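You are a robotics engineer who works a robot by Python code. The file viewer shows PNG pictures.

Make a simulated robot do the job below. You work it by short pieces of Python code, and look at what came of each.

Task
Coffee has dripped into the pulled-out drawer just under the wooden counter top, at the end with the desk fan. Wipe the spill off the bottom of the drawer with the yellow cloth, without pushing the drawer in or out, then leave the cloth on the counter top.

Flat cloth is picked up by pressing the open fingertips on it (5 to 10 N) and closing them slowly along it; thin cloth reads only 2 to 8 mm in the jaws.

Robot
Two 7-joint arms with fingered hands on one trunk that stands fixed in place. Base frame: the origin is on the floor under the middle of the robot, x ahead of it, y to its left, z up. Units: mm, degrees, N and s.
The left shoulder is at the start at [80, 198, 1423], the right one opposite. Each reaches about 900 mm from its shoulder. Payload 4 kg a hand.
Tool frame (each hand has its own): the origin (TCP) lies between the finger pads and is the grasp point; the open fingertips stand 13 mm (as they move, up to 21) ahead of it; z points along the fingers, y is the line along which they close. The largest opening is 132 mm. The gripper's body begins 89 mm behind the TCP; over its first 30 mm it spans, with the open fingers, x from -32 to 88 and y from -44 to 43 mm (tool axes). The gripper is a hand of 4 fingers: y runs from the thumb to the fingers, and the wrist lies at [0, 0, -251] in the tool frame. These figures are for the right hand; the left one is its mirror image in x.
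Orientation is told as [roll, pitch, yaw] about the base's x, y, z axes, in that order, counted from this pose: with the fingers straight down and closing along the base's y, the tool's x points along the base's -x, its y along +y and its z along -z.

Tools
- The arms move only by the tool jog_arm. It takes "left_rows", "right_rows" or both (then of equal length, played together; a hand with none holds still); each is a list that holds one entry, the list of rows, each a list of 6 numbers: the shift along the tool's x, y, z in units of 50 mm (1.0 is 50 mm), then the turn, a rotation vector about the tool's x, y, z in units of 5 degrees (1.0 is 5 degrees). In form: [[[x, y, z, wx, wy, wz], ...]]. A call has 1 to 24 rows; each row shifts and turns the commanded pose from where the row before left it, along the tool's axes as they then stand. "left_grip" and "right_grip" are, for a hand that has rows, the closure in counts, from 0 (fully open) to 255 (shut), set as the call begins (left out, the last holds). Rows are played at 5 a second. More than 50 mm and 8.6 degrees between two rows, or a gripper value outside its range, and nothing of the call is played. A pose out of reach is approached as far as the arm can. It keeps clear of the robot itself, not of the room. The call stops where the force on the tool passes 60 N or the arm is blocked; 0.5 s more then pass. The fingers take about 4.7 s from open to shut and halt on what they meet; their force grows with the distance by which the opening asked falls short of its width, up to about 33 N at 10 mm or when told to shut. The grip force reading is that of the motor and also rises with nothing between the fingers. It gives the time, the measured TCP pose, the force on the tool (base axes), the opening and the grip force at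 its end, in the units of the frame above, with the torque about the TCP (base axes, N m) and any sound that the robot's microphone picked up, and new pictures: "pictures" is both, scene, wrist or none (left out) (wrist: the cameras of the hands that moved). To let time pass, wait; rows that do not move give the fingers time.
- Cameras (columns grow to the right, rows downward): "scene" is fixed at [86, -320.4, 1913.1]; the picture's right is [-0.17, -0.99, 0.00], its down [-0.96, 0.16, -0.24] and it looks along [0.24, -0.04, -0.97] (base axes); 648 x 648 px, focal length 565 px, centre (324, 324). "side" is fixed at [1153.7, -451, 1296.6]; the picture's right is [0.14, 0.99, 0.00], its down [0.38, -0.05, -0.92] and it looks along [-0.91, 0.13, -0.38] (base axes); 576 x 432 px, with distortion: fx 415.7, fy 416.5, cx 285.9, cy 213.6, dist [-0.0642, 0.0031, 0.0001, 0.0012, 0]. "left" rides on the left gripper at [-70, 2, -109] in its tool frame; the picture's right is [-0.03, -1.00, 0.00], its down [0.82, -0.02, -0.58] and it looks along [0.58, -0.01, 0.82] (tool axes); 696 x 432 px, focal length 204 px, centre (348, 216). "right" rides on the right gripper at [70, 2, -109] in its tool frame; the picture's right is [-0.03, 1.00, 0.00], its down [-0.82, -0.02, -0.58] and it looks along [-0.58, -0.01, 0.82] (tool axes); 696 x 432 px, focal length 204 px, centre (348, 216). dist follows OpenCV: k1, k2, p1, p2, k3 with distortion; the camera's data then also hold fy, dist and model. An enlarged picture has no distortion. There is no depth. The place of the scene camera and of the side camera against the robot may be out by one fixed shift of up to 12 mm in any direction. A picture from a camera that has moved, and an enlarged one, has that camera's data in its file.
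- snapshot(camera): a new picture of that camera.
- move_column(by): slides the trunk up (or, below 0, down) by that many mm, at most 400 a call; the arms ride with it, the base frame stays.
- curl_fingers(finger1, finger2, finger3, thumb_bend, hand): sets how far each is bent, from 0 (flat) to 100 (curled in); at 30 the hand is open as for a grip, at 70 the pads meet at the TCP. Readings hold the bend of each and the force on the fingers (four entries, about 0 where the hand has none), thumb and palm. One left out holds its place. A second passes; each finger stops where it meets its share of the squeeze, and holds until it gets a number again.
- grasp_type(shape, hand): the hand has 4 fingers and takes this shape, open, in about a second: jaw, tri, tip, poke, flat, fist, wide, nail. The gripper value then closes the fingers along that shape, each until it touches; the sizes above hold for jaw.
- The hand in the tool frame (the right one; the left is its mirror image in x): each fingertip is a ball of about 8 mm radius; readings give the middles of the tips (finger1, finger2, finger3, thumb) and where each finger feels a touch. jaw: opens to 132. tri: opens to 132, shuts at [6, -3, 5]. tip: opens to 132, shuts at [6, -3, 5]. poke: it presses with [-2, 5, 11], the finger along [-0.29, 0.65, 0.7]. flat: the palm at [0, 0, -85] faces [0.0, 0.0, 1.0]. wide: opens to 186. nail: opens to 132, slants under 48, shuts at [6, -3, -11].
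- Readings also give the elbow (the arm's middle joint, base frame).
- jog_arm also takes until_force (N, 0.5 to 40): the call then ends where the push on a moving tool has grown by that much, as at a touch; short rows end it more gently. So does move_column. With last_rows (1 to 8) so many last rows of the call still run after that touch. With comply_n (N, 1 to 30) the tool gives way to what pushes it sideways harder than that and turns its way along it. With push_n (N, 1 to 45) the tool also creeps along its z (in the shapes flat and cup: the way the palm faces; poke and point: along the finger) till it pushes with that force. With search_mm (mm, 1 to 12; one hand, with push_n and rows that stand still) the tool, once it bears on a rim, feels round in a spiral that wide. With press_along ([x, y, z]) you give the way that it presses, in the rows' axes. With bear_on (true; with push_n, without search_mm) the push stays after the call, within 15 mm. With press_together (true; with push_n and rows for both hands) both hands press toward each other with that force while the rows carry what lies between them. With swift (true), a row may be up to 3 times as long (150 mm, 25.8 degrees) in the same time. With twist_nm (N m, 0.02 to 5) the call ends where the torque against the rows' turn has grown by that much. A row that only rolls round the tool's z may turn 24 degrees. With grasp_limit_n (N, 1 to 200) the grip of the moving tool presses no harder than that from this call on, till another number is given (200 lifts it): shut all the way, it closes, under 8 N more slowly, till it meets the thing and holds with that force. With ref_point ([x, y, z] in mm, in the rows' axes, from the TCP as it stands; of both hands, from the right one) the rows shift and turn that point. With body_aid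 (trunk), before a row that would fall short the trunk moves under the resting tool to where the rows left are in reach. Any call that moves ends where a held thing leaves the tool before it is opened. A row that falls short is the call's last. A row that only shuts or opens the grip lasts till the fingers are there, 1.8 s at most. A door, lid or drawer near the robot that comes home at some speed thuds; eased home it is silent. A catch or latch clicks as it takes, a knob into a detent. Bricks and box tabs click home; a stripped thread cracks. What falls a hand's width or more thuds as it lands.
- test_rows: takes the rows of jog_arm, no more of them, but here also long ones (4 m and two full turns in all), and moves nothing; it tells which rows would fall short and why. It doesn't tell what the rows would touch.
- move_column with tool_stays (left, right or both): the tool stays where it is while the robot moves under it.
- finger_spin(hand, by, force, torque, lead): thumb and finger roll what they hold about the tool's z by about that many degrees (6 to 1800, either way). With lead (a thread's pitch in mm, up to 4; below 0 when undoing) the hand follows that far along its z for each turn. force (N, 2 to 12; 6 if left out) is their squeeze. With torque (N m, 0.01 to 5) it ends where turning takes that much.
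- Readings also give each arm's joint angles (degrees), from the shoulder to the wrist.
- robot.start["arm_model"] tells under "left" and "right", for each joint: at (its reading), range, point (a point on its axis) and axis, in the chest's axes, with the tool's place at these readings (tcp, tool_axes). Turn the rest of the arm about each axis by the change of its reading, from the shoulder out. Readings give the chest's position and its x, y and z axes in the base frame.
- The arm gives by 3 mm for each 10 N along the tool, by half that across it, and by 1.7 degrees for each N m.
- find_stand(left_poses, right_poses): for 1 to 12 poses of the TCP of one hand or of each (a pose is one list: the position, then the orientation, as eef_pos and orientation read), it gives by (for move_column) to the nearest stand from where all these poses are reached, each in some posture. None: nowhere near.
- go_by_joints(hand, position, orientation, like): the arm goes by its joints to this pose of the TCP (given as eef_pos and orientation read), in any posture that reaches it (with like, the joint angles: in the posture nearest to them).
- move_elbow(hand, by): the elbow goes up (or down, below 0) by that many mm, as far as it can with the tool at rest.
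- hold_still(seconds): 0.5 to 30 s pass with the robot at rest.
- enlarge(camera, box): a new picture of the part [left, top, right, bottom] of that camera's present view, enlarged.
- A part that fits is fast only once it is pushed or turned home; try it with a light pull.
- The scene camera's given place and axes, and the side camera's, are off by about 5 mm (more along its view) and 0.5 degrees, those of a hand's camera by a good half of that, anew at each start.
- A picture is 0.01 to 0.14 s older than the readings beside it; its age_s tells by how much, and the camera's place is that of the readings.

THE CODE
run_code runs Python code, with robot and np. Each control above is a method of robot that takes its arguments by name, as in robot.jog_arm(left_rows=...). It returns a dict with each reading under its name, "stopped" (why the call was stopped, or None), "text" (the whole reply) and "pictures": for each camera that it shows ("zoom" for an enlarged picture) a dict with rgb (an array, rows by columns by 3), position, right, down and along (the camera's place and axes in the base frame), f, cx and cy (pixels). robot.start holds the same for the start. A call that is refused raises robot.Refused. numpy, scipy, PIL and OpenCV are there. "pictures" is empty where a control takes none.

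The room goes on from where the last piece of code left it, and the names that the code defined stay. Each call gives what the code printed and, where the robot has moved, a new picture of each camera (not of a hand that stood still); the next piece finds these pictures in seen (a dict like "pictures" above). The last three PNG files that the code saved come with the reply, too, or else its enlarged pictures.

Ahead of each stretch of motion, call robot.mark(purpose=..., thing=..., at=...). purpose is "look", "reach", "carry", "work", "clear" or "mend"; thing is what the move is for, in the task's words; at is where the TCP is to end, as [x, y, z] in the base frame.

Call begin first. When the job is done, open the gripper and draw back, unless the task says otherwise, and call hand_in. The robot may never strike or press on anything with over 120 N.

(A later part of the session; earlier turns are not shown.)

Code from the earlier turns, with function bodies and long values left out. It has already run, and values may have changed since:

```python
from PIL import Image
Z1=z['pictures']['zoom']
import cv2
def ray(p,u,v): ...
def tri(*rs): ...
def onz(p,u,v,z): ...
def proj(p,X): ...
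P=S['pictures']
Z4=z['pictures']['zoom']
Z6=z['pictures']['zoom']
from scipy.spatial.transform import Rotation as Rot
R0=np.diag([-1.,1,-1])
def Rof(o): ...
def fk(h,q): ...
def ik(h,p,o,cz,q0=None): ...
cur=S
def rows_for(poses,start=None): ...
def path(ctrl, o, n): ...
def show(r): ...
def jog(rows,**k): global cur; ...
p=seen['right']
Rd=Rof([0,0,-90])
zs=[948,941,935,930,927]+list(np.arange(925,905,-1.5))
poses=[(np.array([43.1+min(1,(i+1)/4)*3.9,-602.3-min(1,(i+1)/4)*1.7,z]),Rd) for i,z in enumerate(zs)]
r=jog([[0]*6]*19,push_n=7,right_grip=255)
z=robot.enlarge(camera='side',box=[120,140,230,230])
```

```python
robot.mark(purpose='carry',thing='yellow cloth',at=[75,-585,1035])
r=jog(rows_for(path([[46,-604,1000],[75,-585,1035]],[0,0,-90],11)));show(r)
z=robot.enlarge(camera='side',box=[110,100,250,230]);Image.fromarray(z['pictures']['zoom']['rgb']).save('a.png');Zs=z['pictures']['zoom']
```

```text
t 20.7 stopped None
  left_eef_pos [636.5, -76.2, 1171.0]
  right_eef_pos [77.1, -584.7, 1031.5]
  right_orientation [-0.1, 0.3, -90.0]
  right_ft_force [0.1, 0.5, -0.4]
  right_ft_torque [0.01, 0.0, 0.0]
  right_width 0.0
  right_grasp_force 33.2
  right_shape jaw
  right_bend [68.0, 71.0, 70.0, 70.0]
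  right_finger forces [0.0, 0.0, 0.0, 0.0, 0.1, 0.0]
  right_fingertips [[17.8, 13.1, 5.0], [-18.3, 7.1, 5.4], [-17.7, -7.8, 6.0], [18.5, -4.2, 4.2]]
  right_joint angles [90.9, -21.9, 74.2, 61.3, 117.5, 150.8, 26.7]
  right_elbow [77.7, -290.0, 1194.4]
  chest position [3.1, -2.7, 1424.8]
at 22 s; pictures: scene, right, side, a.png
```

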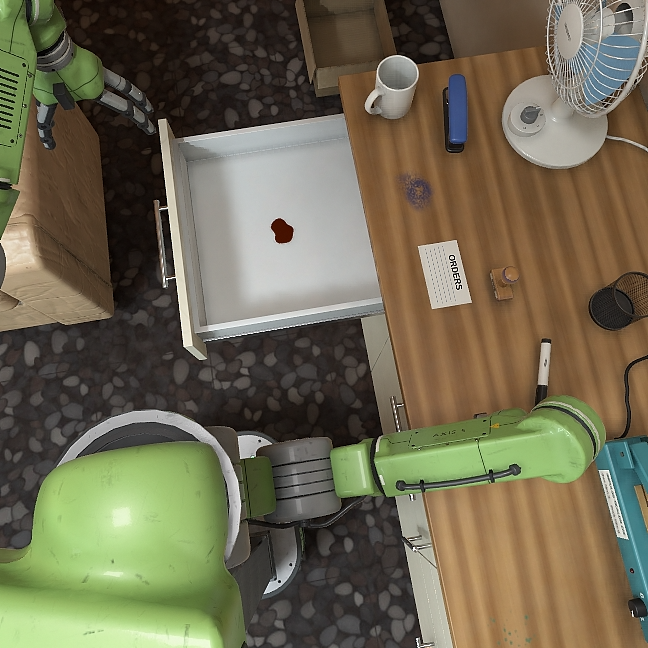

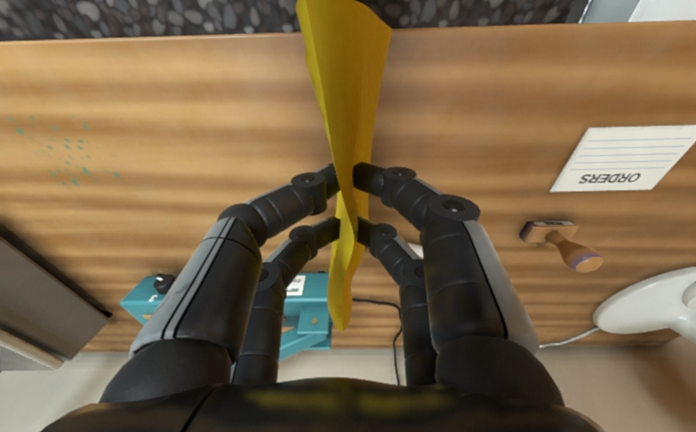

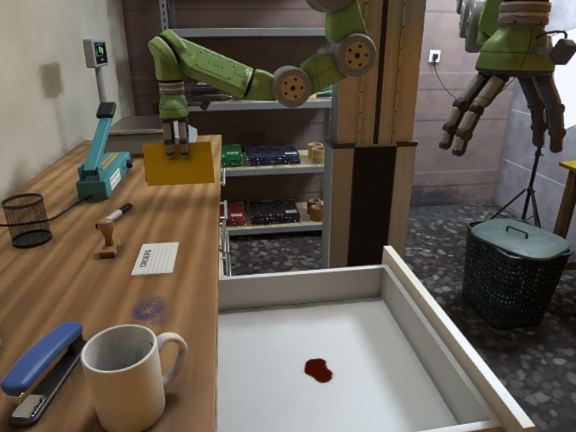

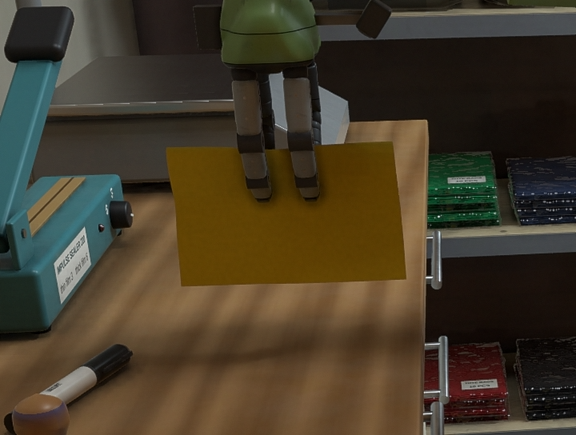

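```python
print(np.round([ (lambda o,d:o+d*(77-o[0])/d[0])(*ray(Zs,*uv)) for uv in [(181,286),(406,279),(262,199),(310,198),(167,148),(394,141)]],1))
Rw=Rot.from_euler('y',-15,degrees=True).as_matrix()@Rd
ow=Rot.from_matrix(Rw@R0.T).as_euler('xyz',degrees=True);print(ow)
q0=cur['right_joint angles']
print(ik('right',np.array([480,-321,1055]),ow,1422,q0)[:2])
for dz in (-150,-200):
  for p in [[480,-321,1055+dz],[540,-321,777],[600,-321,777],[700,-321,777],[720,-321,777],[690,-321,860]]:
    q,e,pts=ik('right',np.array(p),ow,1422.3+dz,q0);print(dz,p,q,e,pts[3],pts[5])
rows=rows_for(path([[260,-440,1060],[480,-321,1055]],ow,18))
print(np.abs(rows).max(0));print(robot.test_rows(right_rows=[rows])['text'])
```

```text
[[  77.  -667.6  948. ]
 [  77.  -491.   945.6]
 [  77.  -597.7 1016.4]
 [  77.  -561.  1015.8]
 [  77.  -664.1 1058.9]
 [  77.  -492.9 1058.9]]
[ 15.   0. -90.]
(array([ 20., -15.,  52.,  88., 127., 145., 104.]), np.float64(0.0))
-150 [480, -321, 905] [ 20. -15.  52.  88. 127. 145. 104.] 0.0 [ 163. -228.  999.] [ 415. -321. 1148.]
-150 [540, -321, 777] [ 17.  -7.  44.  65. 151. 106. 130.] 0.0 [ 183. -230.  993.] [ 475. -321. 1020.]
-150 [600, -321, 777] [ 15.   7.  38.  53. 153. 101. 134.] 0.0 [ 238. -241. 1013.] [ 535. -321. 1020.]
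-150 [700, -321, 777] [ 13.  40.  14.  31. 159.  84. 142.] 0.1 [ 340. -256. 1078.] [ 635. -321. 1020.]
-150 [720, -321, 777] [ 12.  55.  -5.  30. 161.  79. 145.] 0.2 [ 365. -259. 1100.] [ 655. -321. 1020.]
-150 [690, -321, 860] [ 13.  32.  28.  41. 150. 105. 135.] 0.0 [ 326. -253. 1079.] [ 625. -321. 1103.]
-200 [480, -321, 855] [ 20. -15.  52.  88. 127. 145. 104.] 0.0 [ 163. -228.  949.] [ 415. -321. 1098.]
-200 [540, -321, 777] [ 17.  -7.  47.  70. 145. 117. 124.] 0.0 [ 189. -232.  951.] [ 475. -321. 1020.]
-200 [600, -321, 777] [ 15.   6.  42.  58. 148. 111. 129.] 0.0 [ 242. -242.  971.] [ 535. -321. 1020.]
-200 [700, -321, 777] [ 13.  36.  22.  36. 154.  96. 138.] 0.0 [ 335. -254. 1031.] [ 635. -321. 1020.]
-200 [720, -321, 777] [ 12.  45.  14.  31. 156.  91. 141.] 0.1 [ 356. -257. 1052.] [ 655. -321. 1020.]
-200 [690, -321, 860] [ 13.  33.  32.  44. 145. 114. 130.] 0.0 [ 331. -255. 1042.] [ 625. -321. 1103.]
[4.61807500e-01 7.03828674e-01 1.13081069e-01 2.62208148e-01
 5.18044836e-03 6.77420342e-04]
every row is in reach
right fingertips at the last pose, as now bent (base frame): [[493.0, -304.0, 1054.0], [488.0, -340.0, 1051.0], [475.0, -340.0, 1050.0], [477.0, -304.0, 1049.0]]
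at 26 s; pictures: scene, side
```

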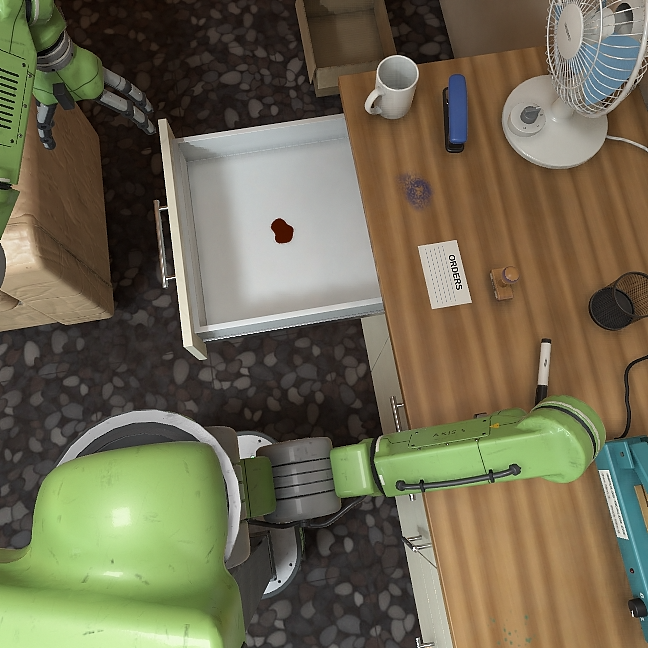

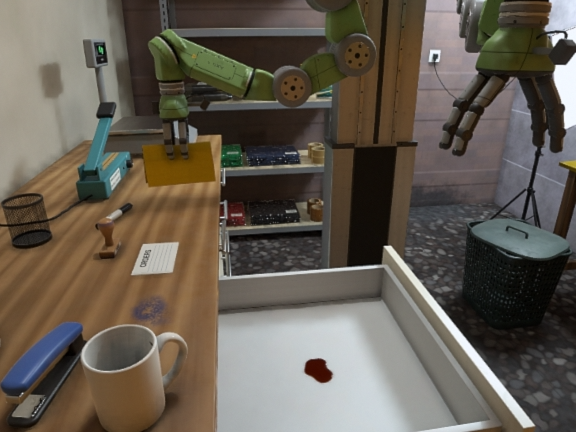

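```python
robot.mark(purpose='carry',thing='yellow cloth',at=[462,-321,860])
r=jog(rows_for(path([[260,-440,1045],[462,-321,1035]],ow,18)));print(r['right_eef_pos'],r['stopped'])
if r['stopped'] is None and np.linalg.norm(np.array(r['right_eef_pos'])-[462,-321,1035])<10:
    cur=r=robot.move_column(by=-175)
show(r)
```

```text
[460.7, -321.6, 1034.2] None
t 33.9 stopped None
  left_eef_pos [637.3, -75.3, 996.9]
  right_eef_pos [460.4, -323.4, 859.7]
  right_orientation [15.1, 0.0, -90.3]
  right_ft_force [-0.6, -1.0, 0.4]
  right_ft_torque [0.03, 0.03, -0.03]
  right_width 0.0
  right_grasp_force 32.7
  right_shape jaw
  right_bend [68.0, 70.0, 71.0, 70.0]
  right_finger forces [0.1, 0.1, 0.0, 0.0, 0.1, 0.0]
  right_fingertips [[17.8, 13.1, 5.0], [-18.3, 6.7, 6.2], [-18.0, -4.7, 4.2], [18.5, -4.2, 4.2]]
  right_joint angles [21.6, -8.8, 31.9, 105.0, 123.8, 150.4, 99.6]
  right_elbow [147.3, -223.6, 945.8]
  chest position [2.7, -1.8, 1251.7]
at 34 s; pictures: scene, right, left, side
```

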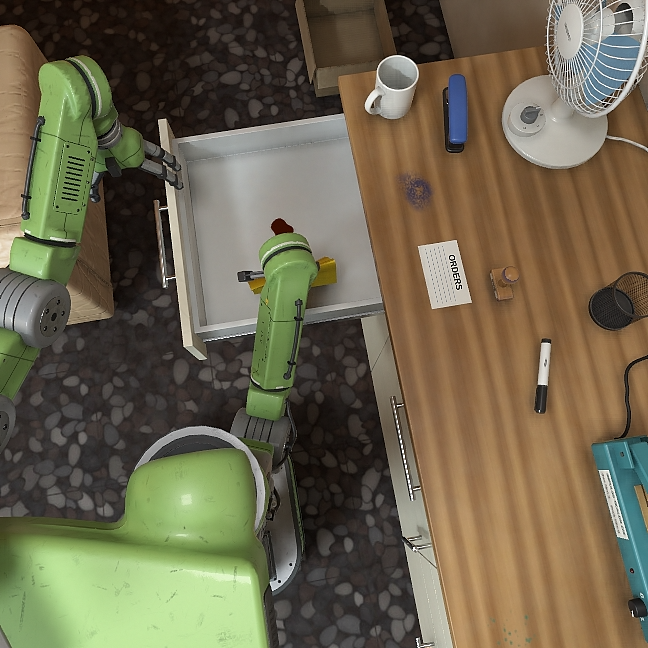

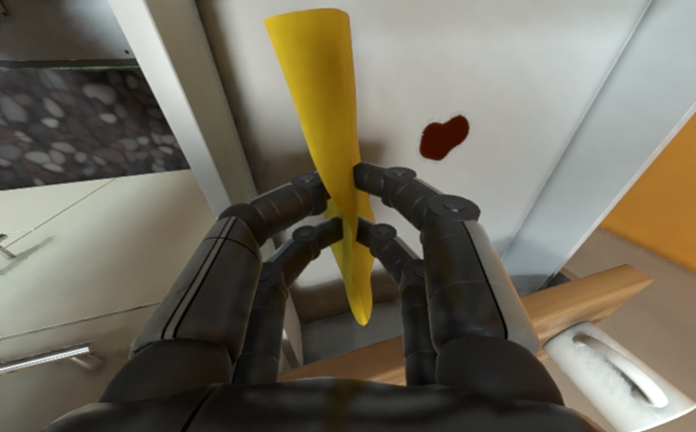

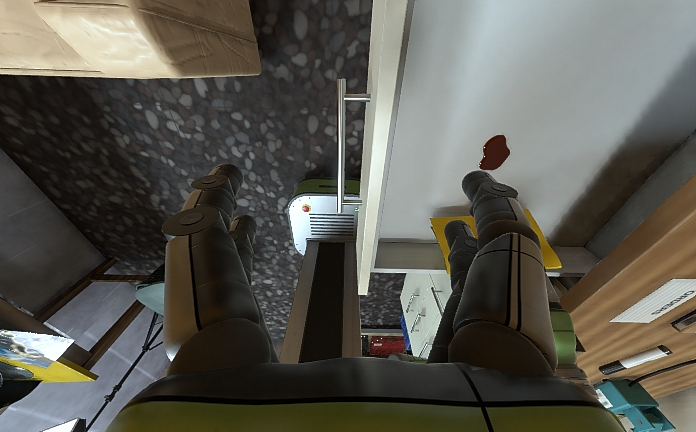

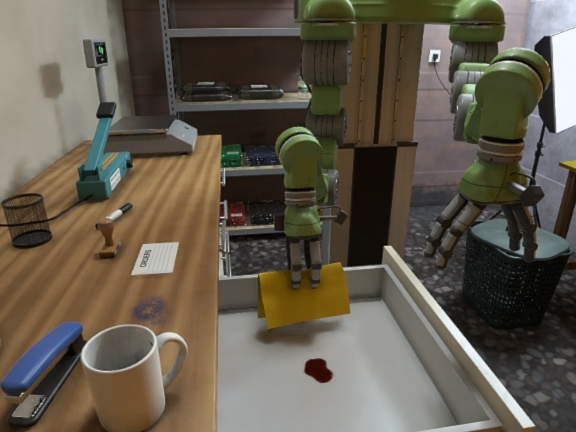

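```python
pr=seen['right'];pl=seen['left']
print(tri(ray(pr,444,137),ray(pl,495,153),ray(P['left'],452,129.5),ray(P['right'],394,246)))
im=pr['rgb'].astype(int)
m=(im[...,0]-im[...,2]>25)&(im[...,1]<50); m[:105]=0;m[165:]=0;m[:,:410]=0;m[:,480:]=0
for zz in (757,762):
    pts=np.array([onz(pr,u,v,zz) for v,u in zip(*np.nonzero(m))]);print(pts.min(0),pts.max(0),pts.mean(0))
z=robot.enlarge(camera='side',box=[230,240,390,400]);Image.fromarray(z['pictures']['zoom']['rgb']).save('a.png');Zs=z['pictures']['zoom']
z=robot.enlarge(camera='scene',box=[220,190,360,330]);Image.fromarray(z['pictures']['zoom']['rgb']).save('b.png');Zt=z['pictures']['zoom']
```

```text
(array([ 601.4, -321.9,  761.2]), [5.6, 2.7, 3.5, 1.2])
[ 573.7 -343.4  757. ] [ 633.3 -296.1  757. ] [ 601.84814275 -317.94508376  757.        ]
[ 570.4 -341.2  762. ] [ 628.5 -295.   762. ] [ 597.82250546 -316.35972323  762.        ]
at 34 s; pictures: a.png, b.png
```

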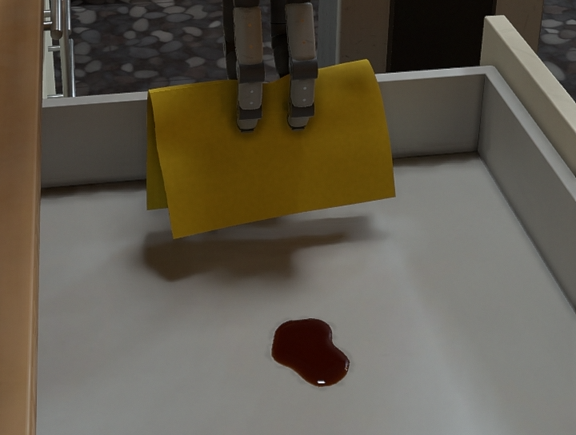

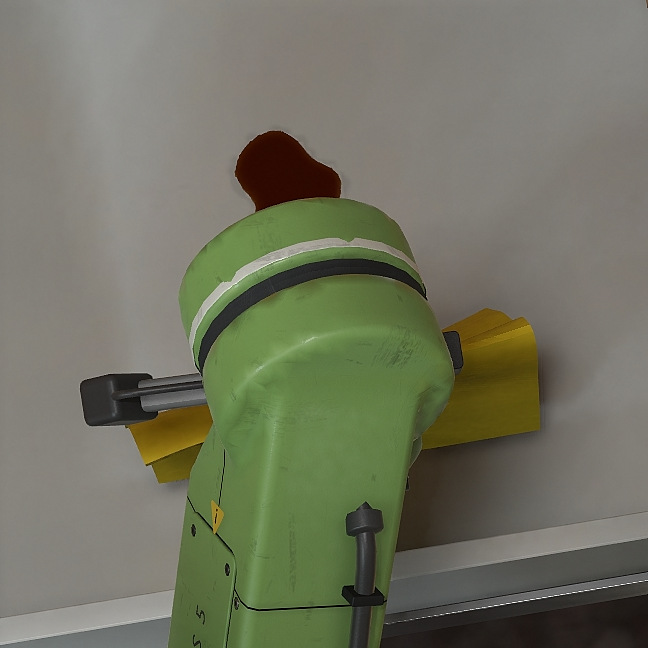

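```python
robot.mark(purpose='work',thing='wipe the spill off the bottom of the drawer with the yellow cloth',at=[548,-320,777])
r=jog(rows_for(path([[462,-321,828],[528,-320,835],[541,-320,790]],ow,14)));print(r['right_eef_pos'],r['right_ft_force'],r['stopped'])
z=robot.enlarge(camera='side',box=[230,270,390,410]);Image.fromarray(z['pictures']['zoom']['rgb']).save('a.png')
```

```text
[541.5, -318.4, 791.2] [0.1, 0.4, -0.2] None
at 38 s; pictures: scene, right, side, a.png
```

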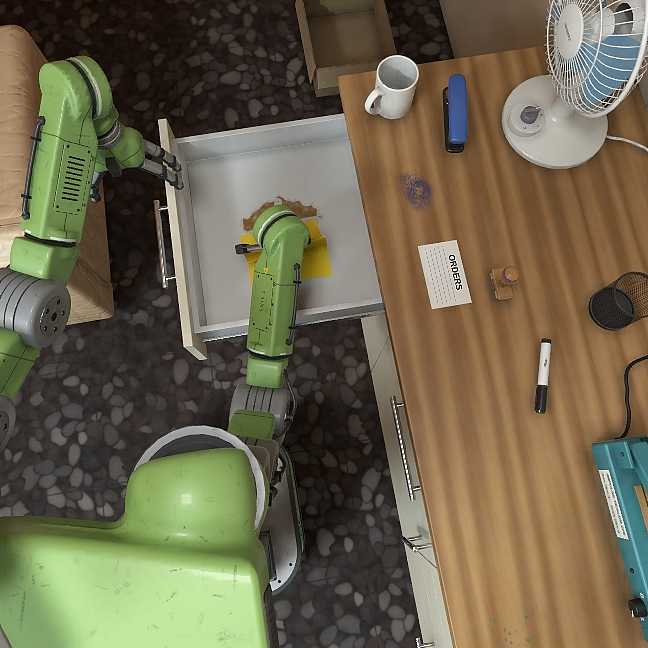

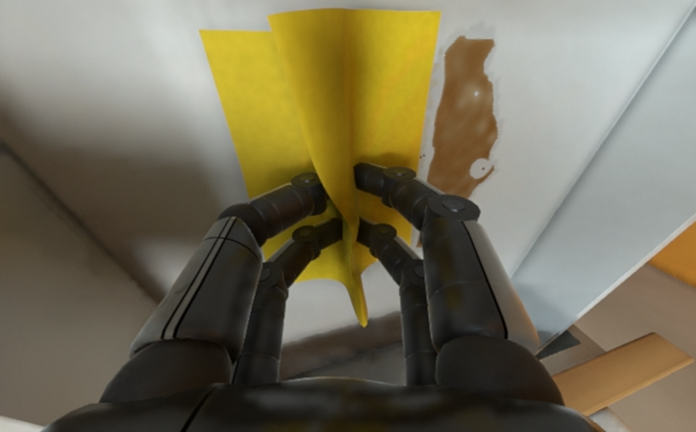

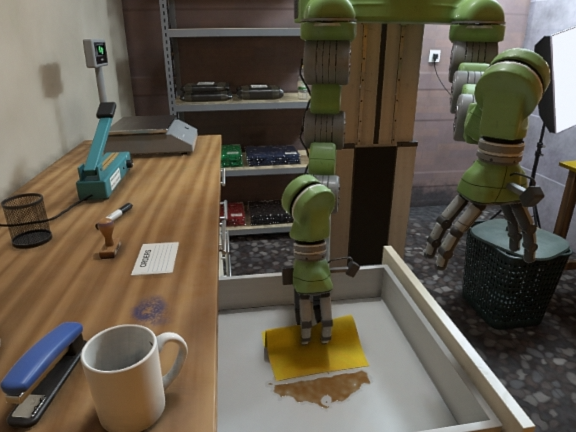

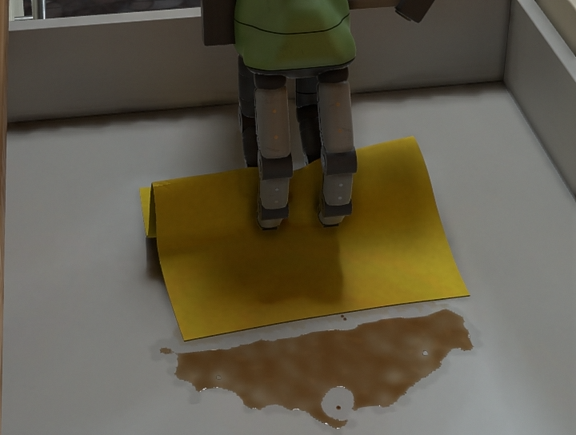

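```python
z=robot.enlarge(camera='side',box=[255,335,385,425]);Zs=z['pictures']['zoom'];Image.fromarray(Zs['rgb']).save('a.png')
z=robot.enlarge(camera='scene',box=[225,175,345,295]);Zt=z['pictures']['zoom'];Image.fromarray(Zt['rgb']).save('b.png')
z=robot.enlarge(camera='left',box=[410,70,610,220]);Zl=z['pictures']['zoom'];Image.fromarray(Zl['rgb']).save('c.png')
pr=seen['right']
for n,uv in dict(f1=(440,12),f2=(412,255),b1=(200,30),s1=(460,37),s2=(495,42),s3=(497,130),s4=(430,170),s5=(418,245),s6=(490,175)).items(): print(n,onz(pr,*uv,760))
```

```text
f1 [ 603.8 -221.4  760. ]
f2 [ 620.8 -412.5  760. ]
b1 [ 483.7 -230.1  760. ]
s1 [ 620.  -231.5  760. ]
s2 [ 646.  -233.7  760. ]
s3 [ 673.7 -287.1  760. ]
s4 [ 619.7 -313.7  760. ]
s5 [ 625.4 -398.8  760. ]
s6 [ 685.4 -327.1  760. ]
at 38 s; pictures: a.png, b.png, c.png
```

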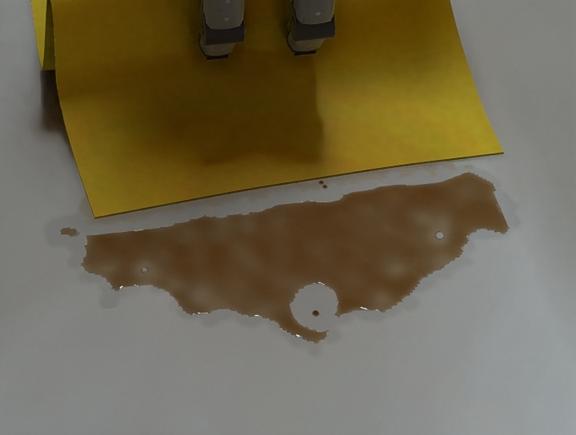

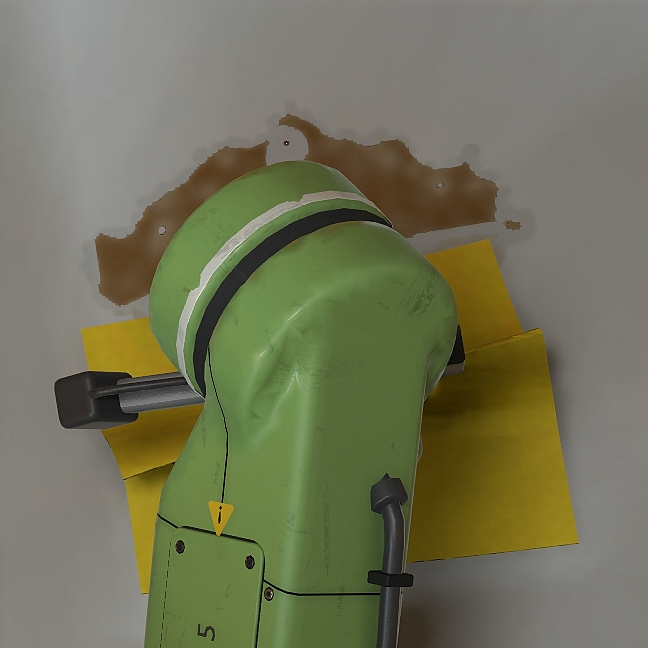

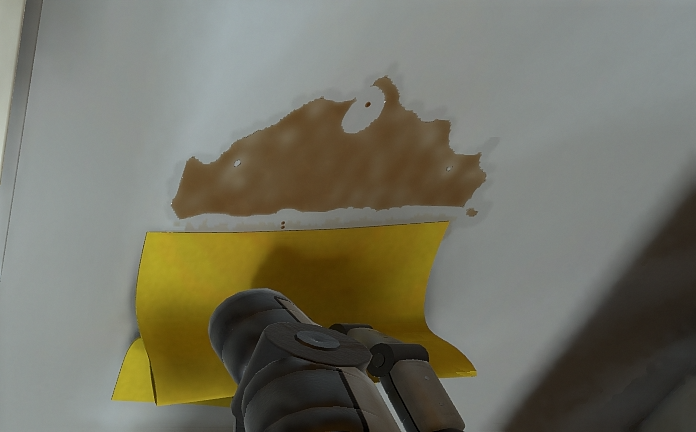

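```python
def rect(p,z=760,x0=380,x1=820,y0=-520,y1=-110,s=2,off=(0,0,0)):
    xs=np.arange(x1,x0,-1/s);ys=np.arange(y1,y0,-1/s)
    X,Y=np.meshgrid(xs,ys,indexing='ij')
    d=np.stack([X,Y,np.full_like(X,z)],-1)-np.array(p['position'])-np.array(off)
    a=d@np.array(p['along'])
    u=p['cx']+p['f']*(d@np.array(p['right']))/a;v=p['cy']+p['f']*(d@np.array(p['down']))/a
    u[a<=0]=-1
    return cv2.remap(np.ascontiguousarray(p['rgb']),u.astype('f4'),v.astype('f4'),cv2.INTER_LINEAR)
OFF=(5,-4,3)
def amount(p,off=OFF):
    im=rect(p,off=off).astype(float)
    R_,G_,B_=im[...,0],im[...,1],im[...,2]
    m=(R_>25)&(G_<0.76*R_)&(B_<0.65*R_)&((B_>0.22*R_)|(G_<0.5*R_))
    ring=cv2.dilate(m.astype('u1'),np.ones((41,41)))>0
    ring&=(B_>0.8*R_)&(R_>40)
    bg=np.median(im[ring],0);c=np.median(im[m],0)
    return m.sum()/4,c,bg,np.round(m.sum()/4*np.log(bg/np.maximum(c,1)))
print('side0',amount(Z4));print('scene0',amount(Z1));print('left0',amount(Z6,(0,0,0)))
print('side1',amount(Zs));print('left1',amount(Zl,(0,0,0)))
Image.fromarray(np.hstack([rect(Zs,off=OFF,s=1.5),rect(Zl,s=1.5)])).save('a.png')
im=cv2.GaussianBlur(seen['right']['rgb'].astype('f4'),(0,0),2);g=im[...,1]/(im[...,0]+1)
Image.fromarray(np.clip((g-0.7)/0.25*255,0,255).astype('u1')).save('b.png')
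```

```text
side0 (np.float64(4715.0), array([71., 51., 29.]), array([158., 162., 163.]), array([3772., 5449., 8140.]))
scene0 (np.float64(5009.75), array([104.,  75.,  46.]), array([159., 159., 156.]), array([2127., 3764., 6118.]))
left0 (np.float64(2070.5), array([63., 23.,  9.]), array([175., 187., 190.]), array([2115., 4339., 6315.]))
side1 (np.float64(4666.0), array([84., 60., 34.]), array([122., 120., 116.]), array([1741., 3234., 5726.]))
left1 (np.float64(1576.75), array([90., 67., 39.]), array([114., 114., 106.]), array([ 373.,  838., 1577.]))
at 38 s; pictures: a.png, b.png
```

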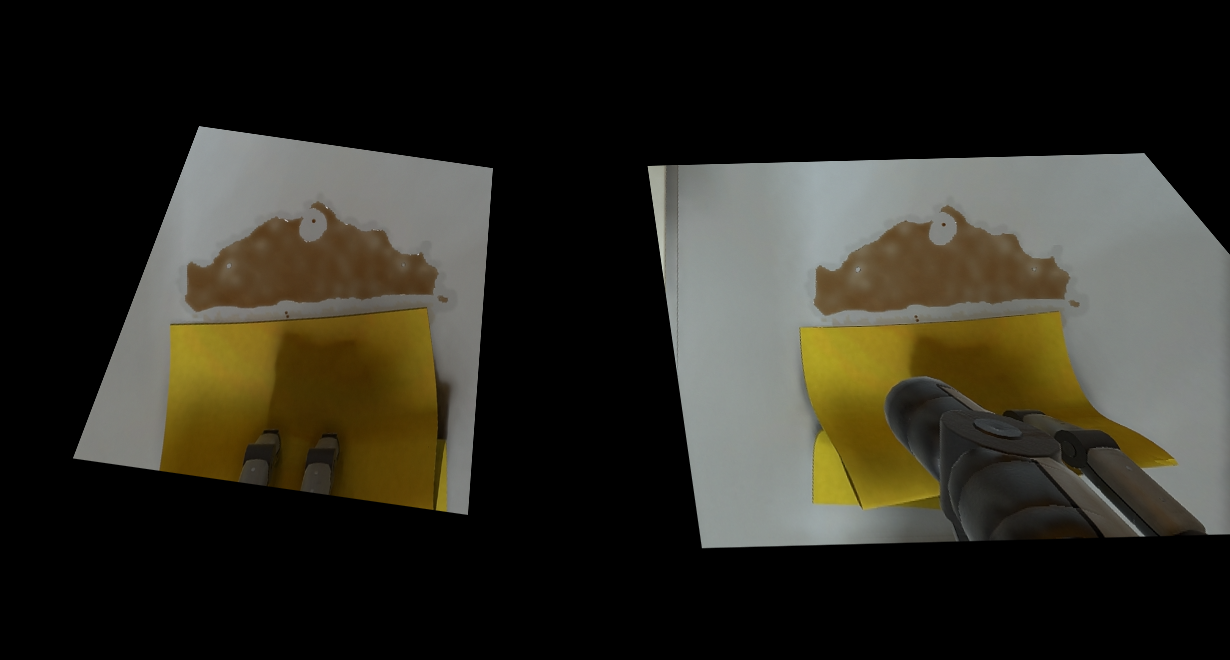

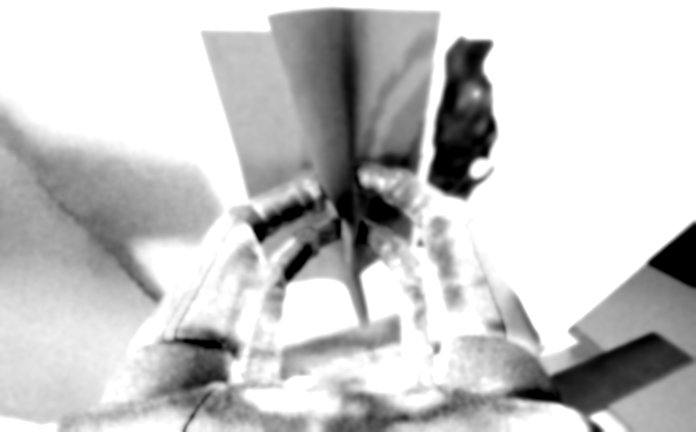

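```python
robot.mark(purpose='work',thing='wipe the spill off the bottom of the drawer with the yellow cloth',at=[570,-329,775])
p0=np.array(cur['right_eef_pos'])
poses=[(np.array([p0[0]+0.2*i,p0[1]+(-329-p0[1])*min(1,i/7),p0[2]-1.7*i]),Rw) for i in range(1,17)]
r=jog(rows_for(poses),until_force=3);print(r['right_eef_pos'],r['right_ft_force'],r['stopped'])
def look(name):
    z=robot.enlarge(camera='side',box=[215,290,455,432])['pictures']['zoom']
    l=robot.enlarge(camera='left',box=[380,0,680,260])['pictures']['zoom']
    Image.fromarray(np.hstack([rect(z,off=OFF,s=1.5),rect(l,s=1.5)])).save(name);return z,l
look('a.png')
def slide(d,n):
    R=Rof(cur['right_orientation'])
    return [np.r_[R.T@np.array(d,float)/n/50,0,0,0].tolist()]*n
def down(): return (Rof(cur['right_orientation']).T@np.array([0,0,-1.])).tolist()
if r['stopped']:
    r=jog(slide([24,0,0],12),push_n=5,press_along=down());show(r)
    look('b.png')
```

```text
[542.9, -329.4, 778.7] [0.2, 0.1, 1.7] stopped in row 9 (right hand): the force on the tool changed by as much as was asked; the commanded pose now lies on the row's line, as far along as the tool got
t 43.2 stopped None
  left_eef_pos [635.8, -75.0, 995.0]
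  right_eef_pos [566.1, -329.5, 779.3]
  right_orientation [14.7, -0.3, -90.2]
  right_ft_force [-0.9, -1.0, 4.3]
  right_ft_torque [0.08, 0.12, 0.0]
  right_width 0.0
  right_grasp_force 33.0
  right_shape jaw
  right_bend [68.0, 70.0, 71.0, 70.0]
  right_finger forces [0.0, 0.0, 0.1, 0.0, 0.0, 0.1]
  right_fingertips [[17.8, 13.1, 5.0], [-18.3, 6.7, 6.2], [-18.0, -4.7, 4.2], [18.5, -4.2, 4.2]]
  right_joint angles [17.2, 13.0, 11.6, 85.9, 144.1, 118.4, 123.9]
  right_elbow [214.3, -238.0, 951.2]
  chest position [2.9, -1.2, 1252.7]
at 44 s; pictures: scene, right, side, a.png, b.png
```

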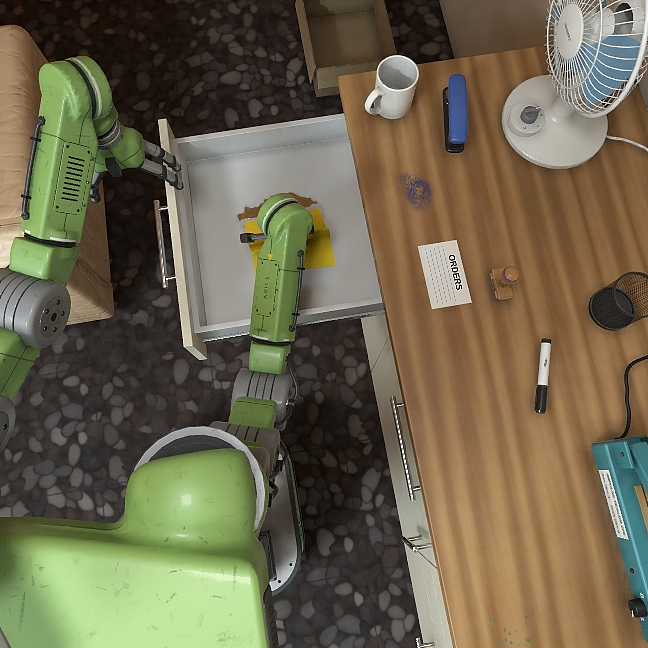

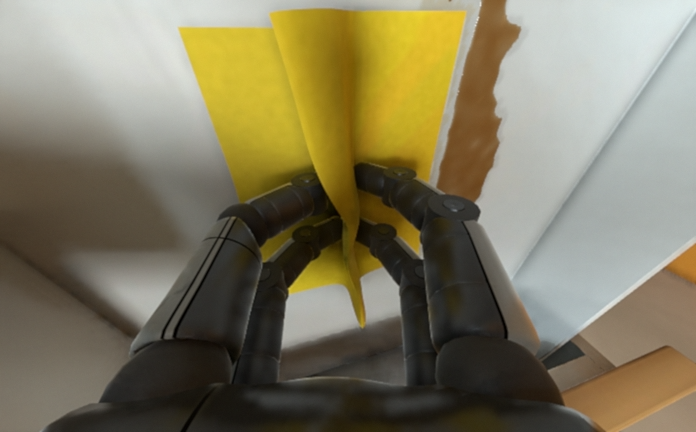

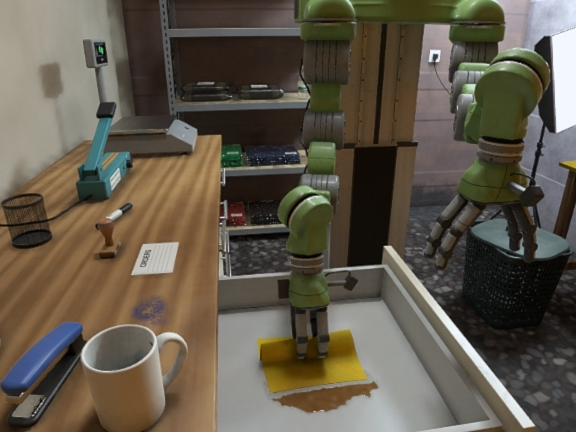

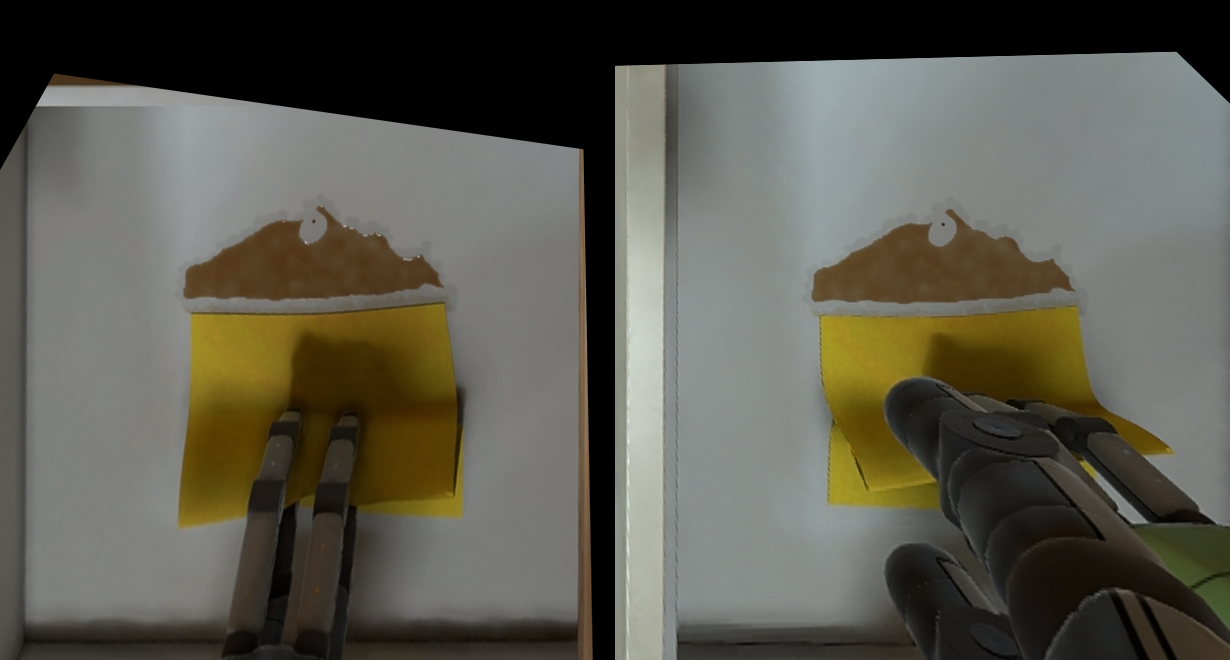

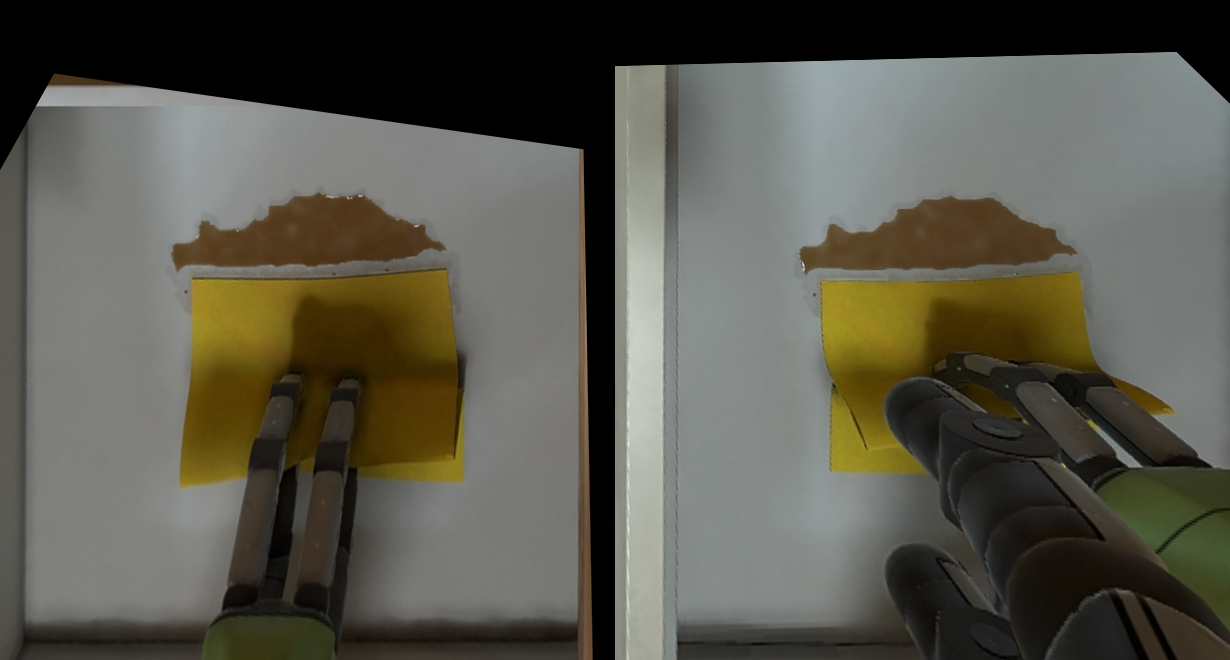

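```python
def amt(im,box,s=1.5):
    im=im[box[1]:box[3],box[0]:box[2]].astype(float)
    R_,G_,B_=im[...,0],im[...,1],im[...,2]
    m=(G_<0.88*R_)&(B_<0.75*R_)&((B_>0.25*R_)|(G_<0.55*R_))
    m=cv2.morphologyEx(m.astype('u1'),cv2.MORPH_OPEN,np.ones((4,4),'u1'))>0
    if m.sum()==0: return 0
    ring=(cv2.dilate(m.astype('u1'),np.ones((31,31)))>0)&(B_>0.88*R_)
    bg=np.median(im[ring],0)
    return round(m.sum()/s/s),np.median(im[m],0),bg,np.round(np.log(bg/np.maximum(im[m],1)).sum(0)/s/s)
A=np.array(Image.open('a.png'));B=np.array(Image.open('b.png'))
print('side');print(amt(rect(Z4,off=OFF,s=1.5),(200,250,420,400)));print(amt(rect(Zs,off=OFF,s=1.5),(170,180,470,315)));print(amt(A,(160,170,470,302)));print(amt(B,(160,170,470,272)))
print('left');print(amt(rect(Z6,s=1.5),(200,250,420,400)));print(amt(rect(Zl,s=1.5),(170,180,480,318)));print(amt(A[:,615:],(160,170,480,305)));print(amt(B[:,615:],(160,170,480,275)))
z=robot.enlarge(camera='right',box=[300,0,560,260])['pictures']['zoom'];Image.fromarray(z['rgb']).save('c.png')
z=robot.enlarge(camera='side',box=[255,335,385,425])['pictures']['zoom'];Image.fromarray(z['rgb']).save('d.png')
print(amt(rect(z,off=OFF,s=1.5),(165,180,470,272)))
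```

```text
side
(2052, array([49.,  9.,  2.]), array([160., 165., 166.]), array([2333., 5495., 8566.]))
(6856, array([86., 63., 37.]), array([128., 127., 123.]), array([2691., 4634., 7979.]))
(6052, array([84., 60., 32.]), array([128., 127., 123.]), array([2535., 4442., 7786.]))
(5538, array([83., 58., 31.]), array([130., 130., 127.]), array([2458., 4325., 7587.]))
left
(2039, array([63., 23.,  9.]), array([175., 187., 191.]), array([2041., 4174., 6328.]))
(6740, array([95., 74., 47.]), array([135., 138., 134.]), array([2329., 4052., 6899.]))
(6032, array([88., 67., 40.]), array([128., 131., 127.]), array([2229., 3949., 6809.]))
(5544, array([83., 62., 36.]), array([126., 130., 126.]), array([2245., 3966., 6764.]))
(5583, array([82., 58., 31.]), array([130., 130., 127.]), array([2491., 4389., 7711.]))
at 44 s; pictures: c.png, d.png
```

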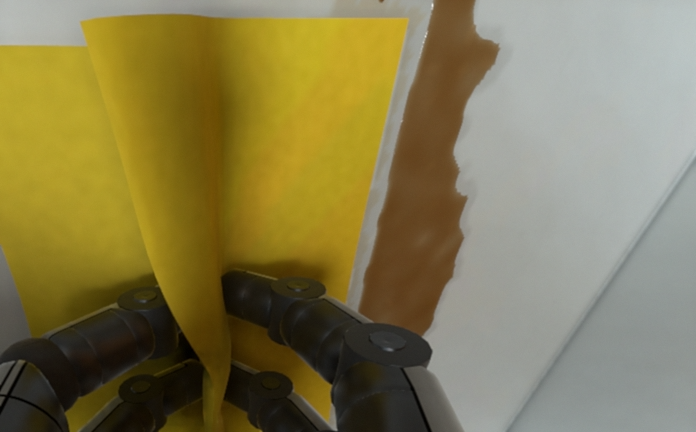

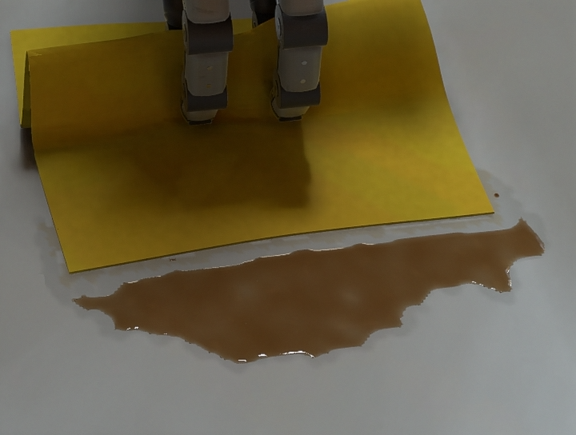

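```python
q0=cur['right_joint angles']
for p,t in [([566,-325,860],25),([668,-317,860],30),([668,-317,835],30),([650,-317,800],15),([636,-317,779],0),([636,-317,779],-5),([636,-317,779],-10),([520,-317,779],-10)]:
    q,e,pts=ik('right',np.array(p),[t,0,-90],1251,q0);print(p,t,q,e,pts[3],pts[5])
rows=rows_for(path([[560,-329,850],[560,-322,885],[660,-317,860]],[30,0,-90],18))
print(robot.test_rows(right_rows=[rows])['text'])
print(np.round([p for p,_ in path([[560,-329,850],[560,-322,885],[660,-317,860]],[30,0,-90],18)]))
```

```text
[566, -325, 860] 25 [ 19.   7.  18.  98. 145. 124. 121.] 0.0 [ 200. -238.  949.] [ 460. -325. 1088.]
[668, -317, 860] 30 [ 14.  23.  11.  82. 154. 105. 134.] 0.0 [ 261. -245.  977.] [ 542. -317. 1078.]
[668, -317, 835] 30 [ 14.  22.   9.  81. 157. 100. 136.] 0.0 [ 255. -243.  971.] [ 542. -317. 1053.]
[650, -317, 800] 15 [ 13.  31.   6.  68. 147. 111. 131.] 0.0 [ 290. -247.  995.] [ 585. -317. 1043.]
[636, -317, 779] 0 [ 12.  44.   1.  50. 141. 117. 129.] 0.0 [ 336. -253. 1039.] [ 636. -317. 1030.]
[636, -317, 779] -5 [ 12.  53.  -4.  39. 141. 115. 130.] 0.0 [ 360. -255. 1070.] [ 658. -317. 1029.]
[636, -317, 779] -10 [ 11.  69. -12.  19. 146. 104. 136.] 3.9 [ 392. -260. 1133.] [ 675. -316. 1028.]
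[520, -317, 779] -10 [ 14.  18.  24.  60. 117. 148. 105.] 0.0 [ 267. -244.  993.] [ 564. -317. 1026.]
every row is in reach
right fingertips at the last pose, as now bent (base frame): [[673.0, -299.0, 860.0], [669.0, -335.0, 857.0], [658.0, -335.0, 852.0], [659.0, -299.0, 852.0]]
[[ 566. -329.  781.]
 [ 566. -329.  786.]
 [ 565. -329.  793.]
 [ 564. -329.  803.]
 [ 564. -329.  814.]
 [ 564. -328.  825.]
 [ 565. -327.  837.]
 [ 568. -326.  847.]
 [ 573. -325.  856.]
 [ 581. -324.  862.]
 [ 590. -322.  866.]
 [ 602. -321.  868.]
 [ 615. -320.  868.]
 [ 629. -319.  866.]
 [ 641. -318.  864.]
 [ 651. -317.  862.]
 [ 658. -317.  861.]
 [ 660. -317.  860.]]
at 44 s; pictures: scene, side
```

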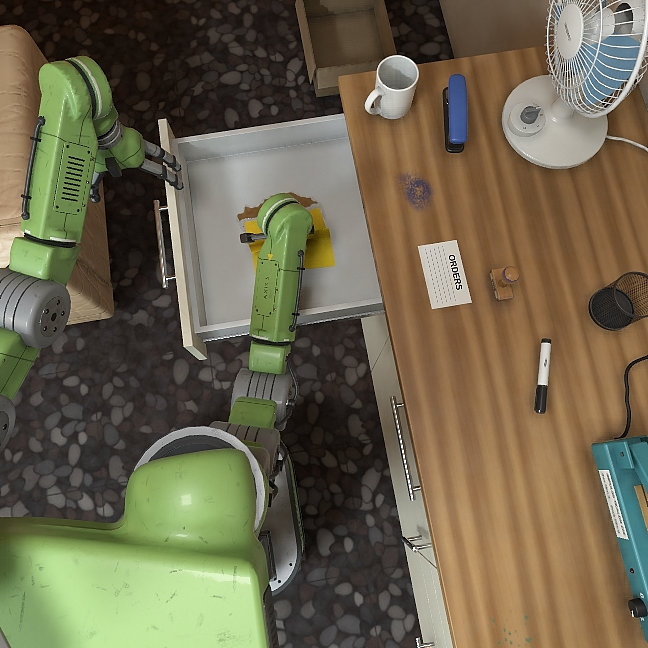

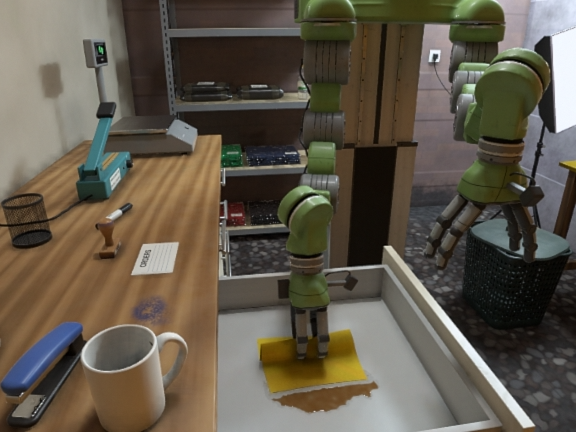

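```python
robot.mark(purpose='work',thing='lay the yellow cloth on the spill',at=[665,-317,858])
r=jog(rows_for(path([[560,-329,850],[560,-322,885],[665,-317,858]],[35,0,-90],16)));show(r)
Zs=robot.enlarge(camera='side',box=[235,290,405,432])['pictures']['zoom'];Image.fromarray(Zs['rgb']).save('a.png')
Zl=robot.enlarge(camera='left',box=[390,20,690,240])['pictures']['zoom'];Image.fromarray(Zl['rgb']).save('b.png')
Zt=robot.enlarge(camera='scene',box=[200,130,360,290])['pictures']['zoom'];Image.fromarray(Zt['rgb']).save('c.png')
```

```text
t 47.1 stopped None
  left_eef_pos [636.3, -75.3, 994.7]
  right_eef_pos [666.1, -317.1, 856.4]
  right_orientation [35.0, 0.4, -89.9]
  right_ft_force [-0.3, 0.5, 0.0]
  right_ft_torque [0.02, 0.05, 0.01]
  right_width 0.0
  right_grasp_force 32.8
  right_shape jaw
  right_bend [68.0, 70.0, 71.0, 70.0]
  right_finger forces [0.0, 0.0, 0.1, 0.0, 0.0, 0.1]
  right_fingertips [[17.8, 13.1, 5.0], [-18.3, 6.7, 6.2], [-18.0, -4.7, 4.2], [18.5, -4.2, 4.2]]
  right_joint angles [15.3, 18.2, 10.4, 87.6, 158.9, 98.8, 135.9]
  right_elbow [238.6, -238.7, 957.5]
  chest position [3.8, -1.6, 1252.7]
at 47 s; pictures: scene, right, side, a.png, b.png, c.png
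```

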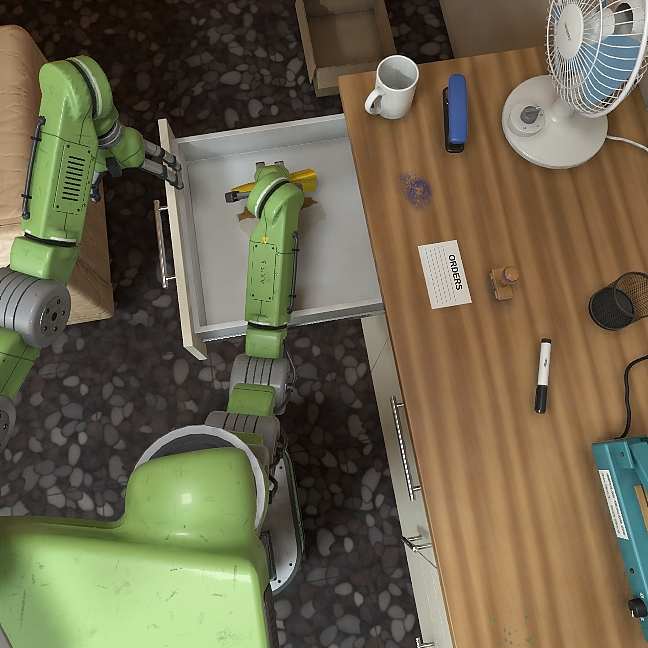

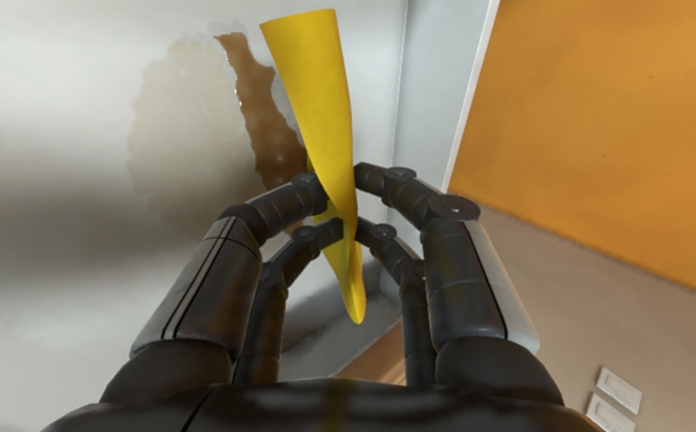

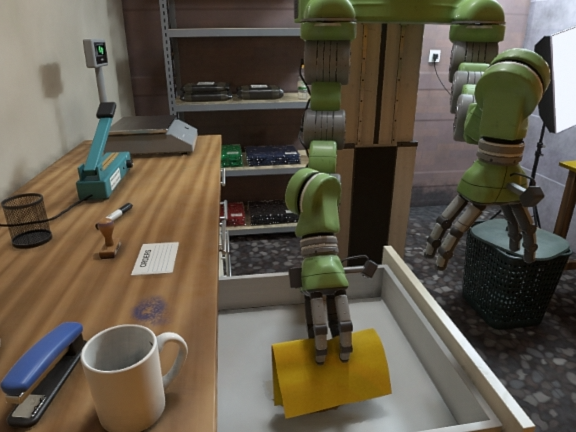

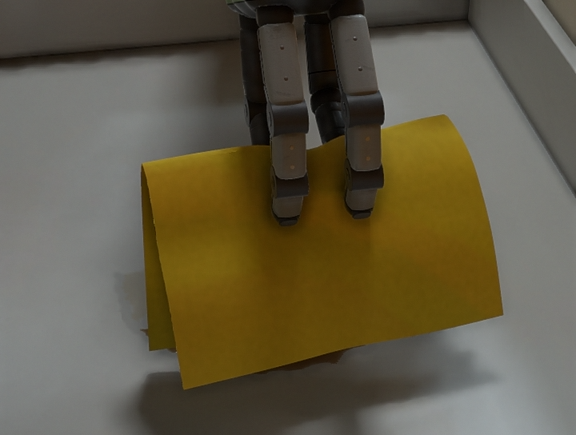

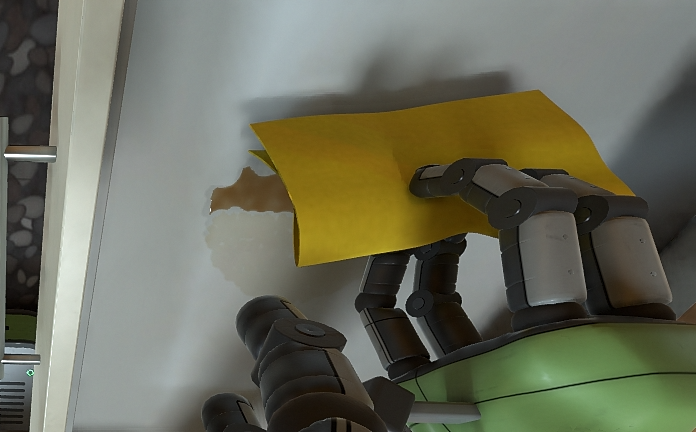

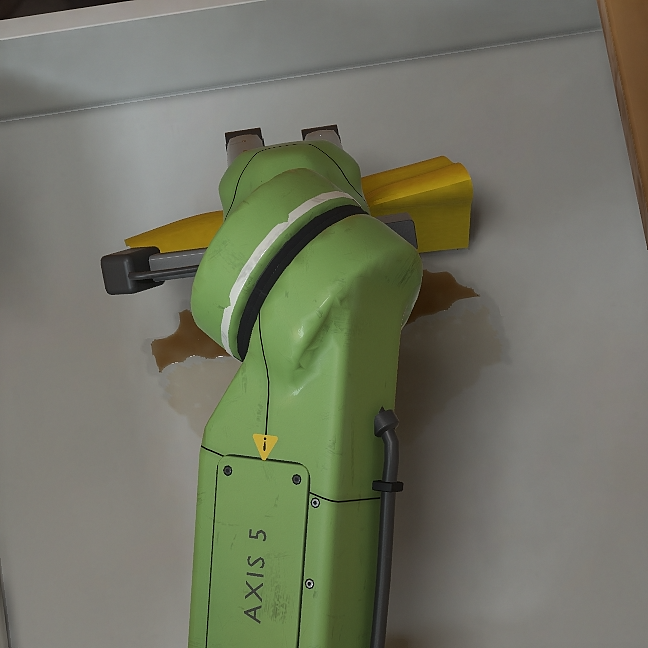

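```python
def rayo(p,u,v):
    o,d=ray(p,u,v);return o+np.array(OFF),d
print('front +y',tri(rayo(Zs,504,315),ray(Zl,250,123)))
print('front -y',tri(rayo(Zs,183,390),ray(Zl,539,90)))
print('back -y',tri(rayo(Zs,148.5,350.5),rayo(Zt,469,247)))
print('back +y',[onz(Zl,249,150,z) for z in (775,785)])
print('top +y',tri(rayo(Zs,445,114),ray(Zl,298,266)))
print('top -y',tri(rayo(Zs,142,164),ray(Zl,636,196)))
Image.fromarray(np.hstack([rect(seen['right'],z=761,s=1.5),rect(Zt,off=OFF,s=1.5),rect(Zl,s=1.5)])).save('a.png')
```

```text
front +y (array([ 701.6, -225.2,  796.3]), [3.8, 3.8])
front -y (array([ 723.1, -395.9,  796.7]), [4.1, 4.1])
back -y (array([ 676.9, -406.1,  769.2]), [0.8, 0.8])
back +y [array([ 682.4, -244. ,  775. ]), array([ 683.2, -238.9,  785. ])]
top +y (array([ 635.6, -239.7,  874.7]), [3.4, 3.4])
top -y (array([ 671. , -403.8,  880.2]), [5.5, 5.5])
at 47 s; pictures: a.png
```

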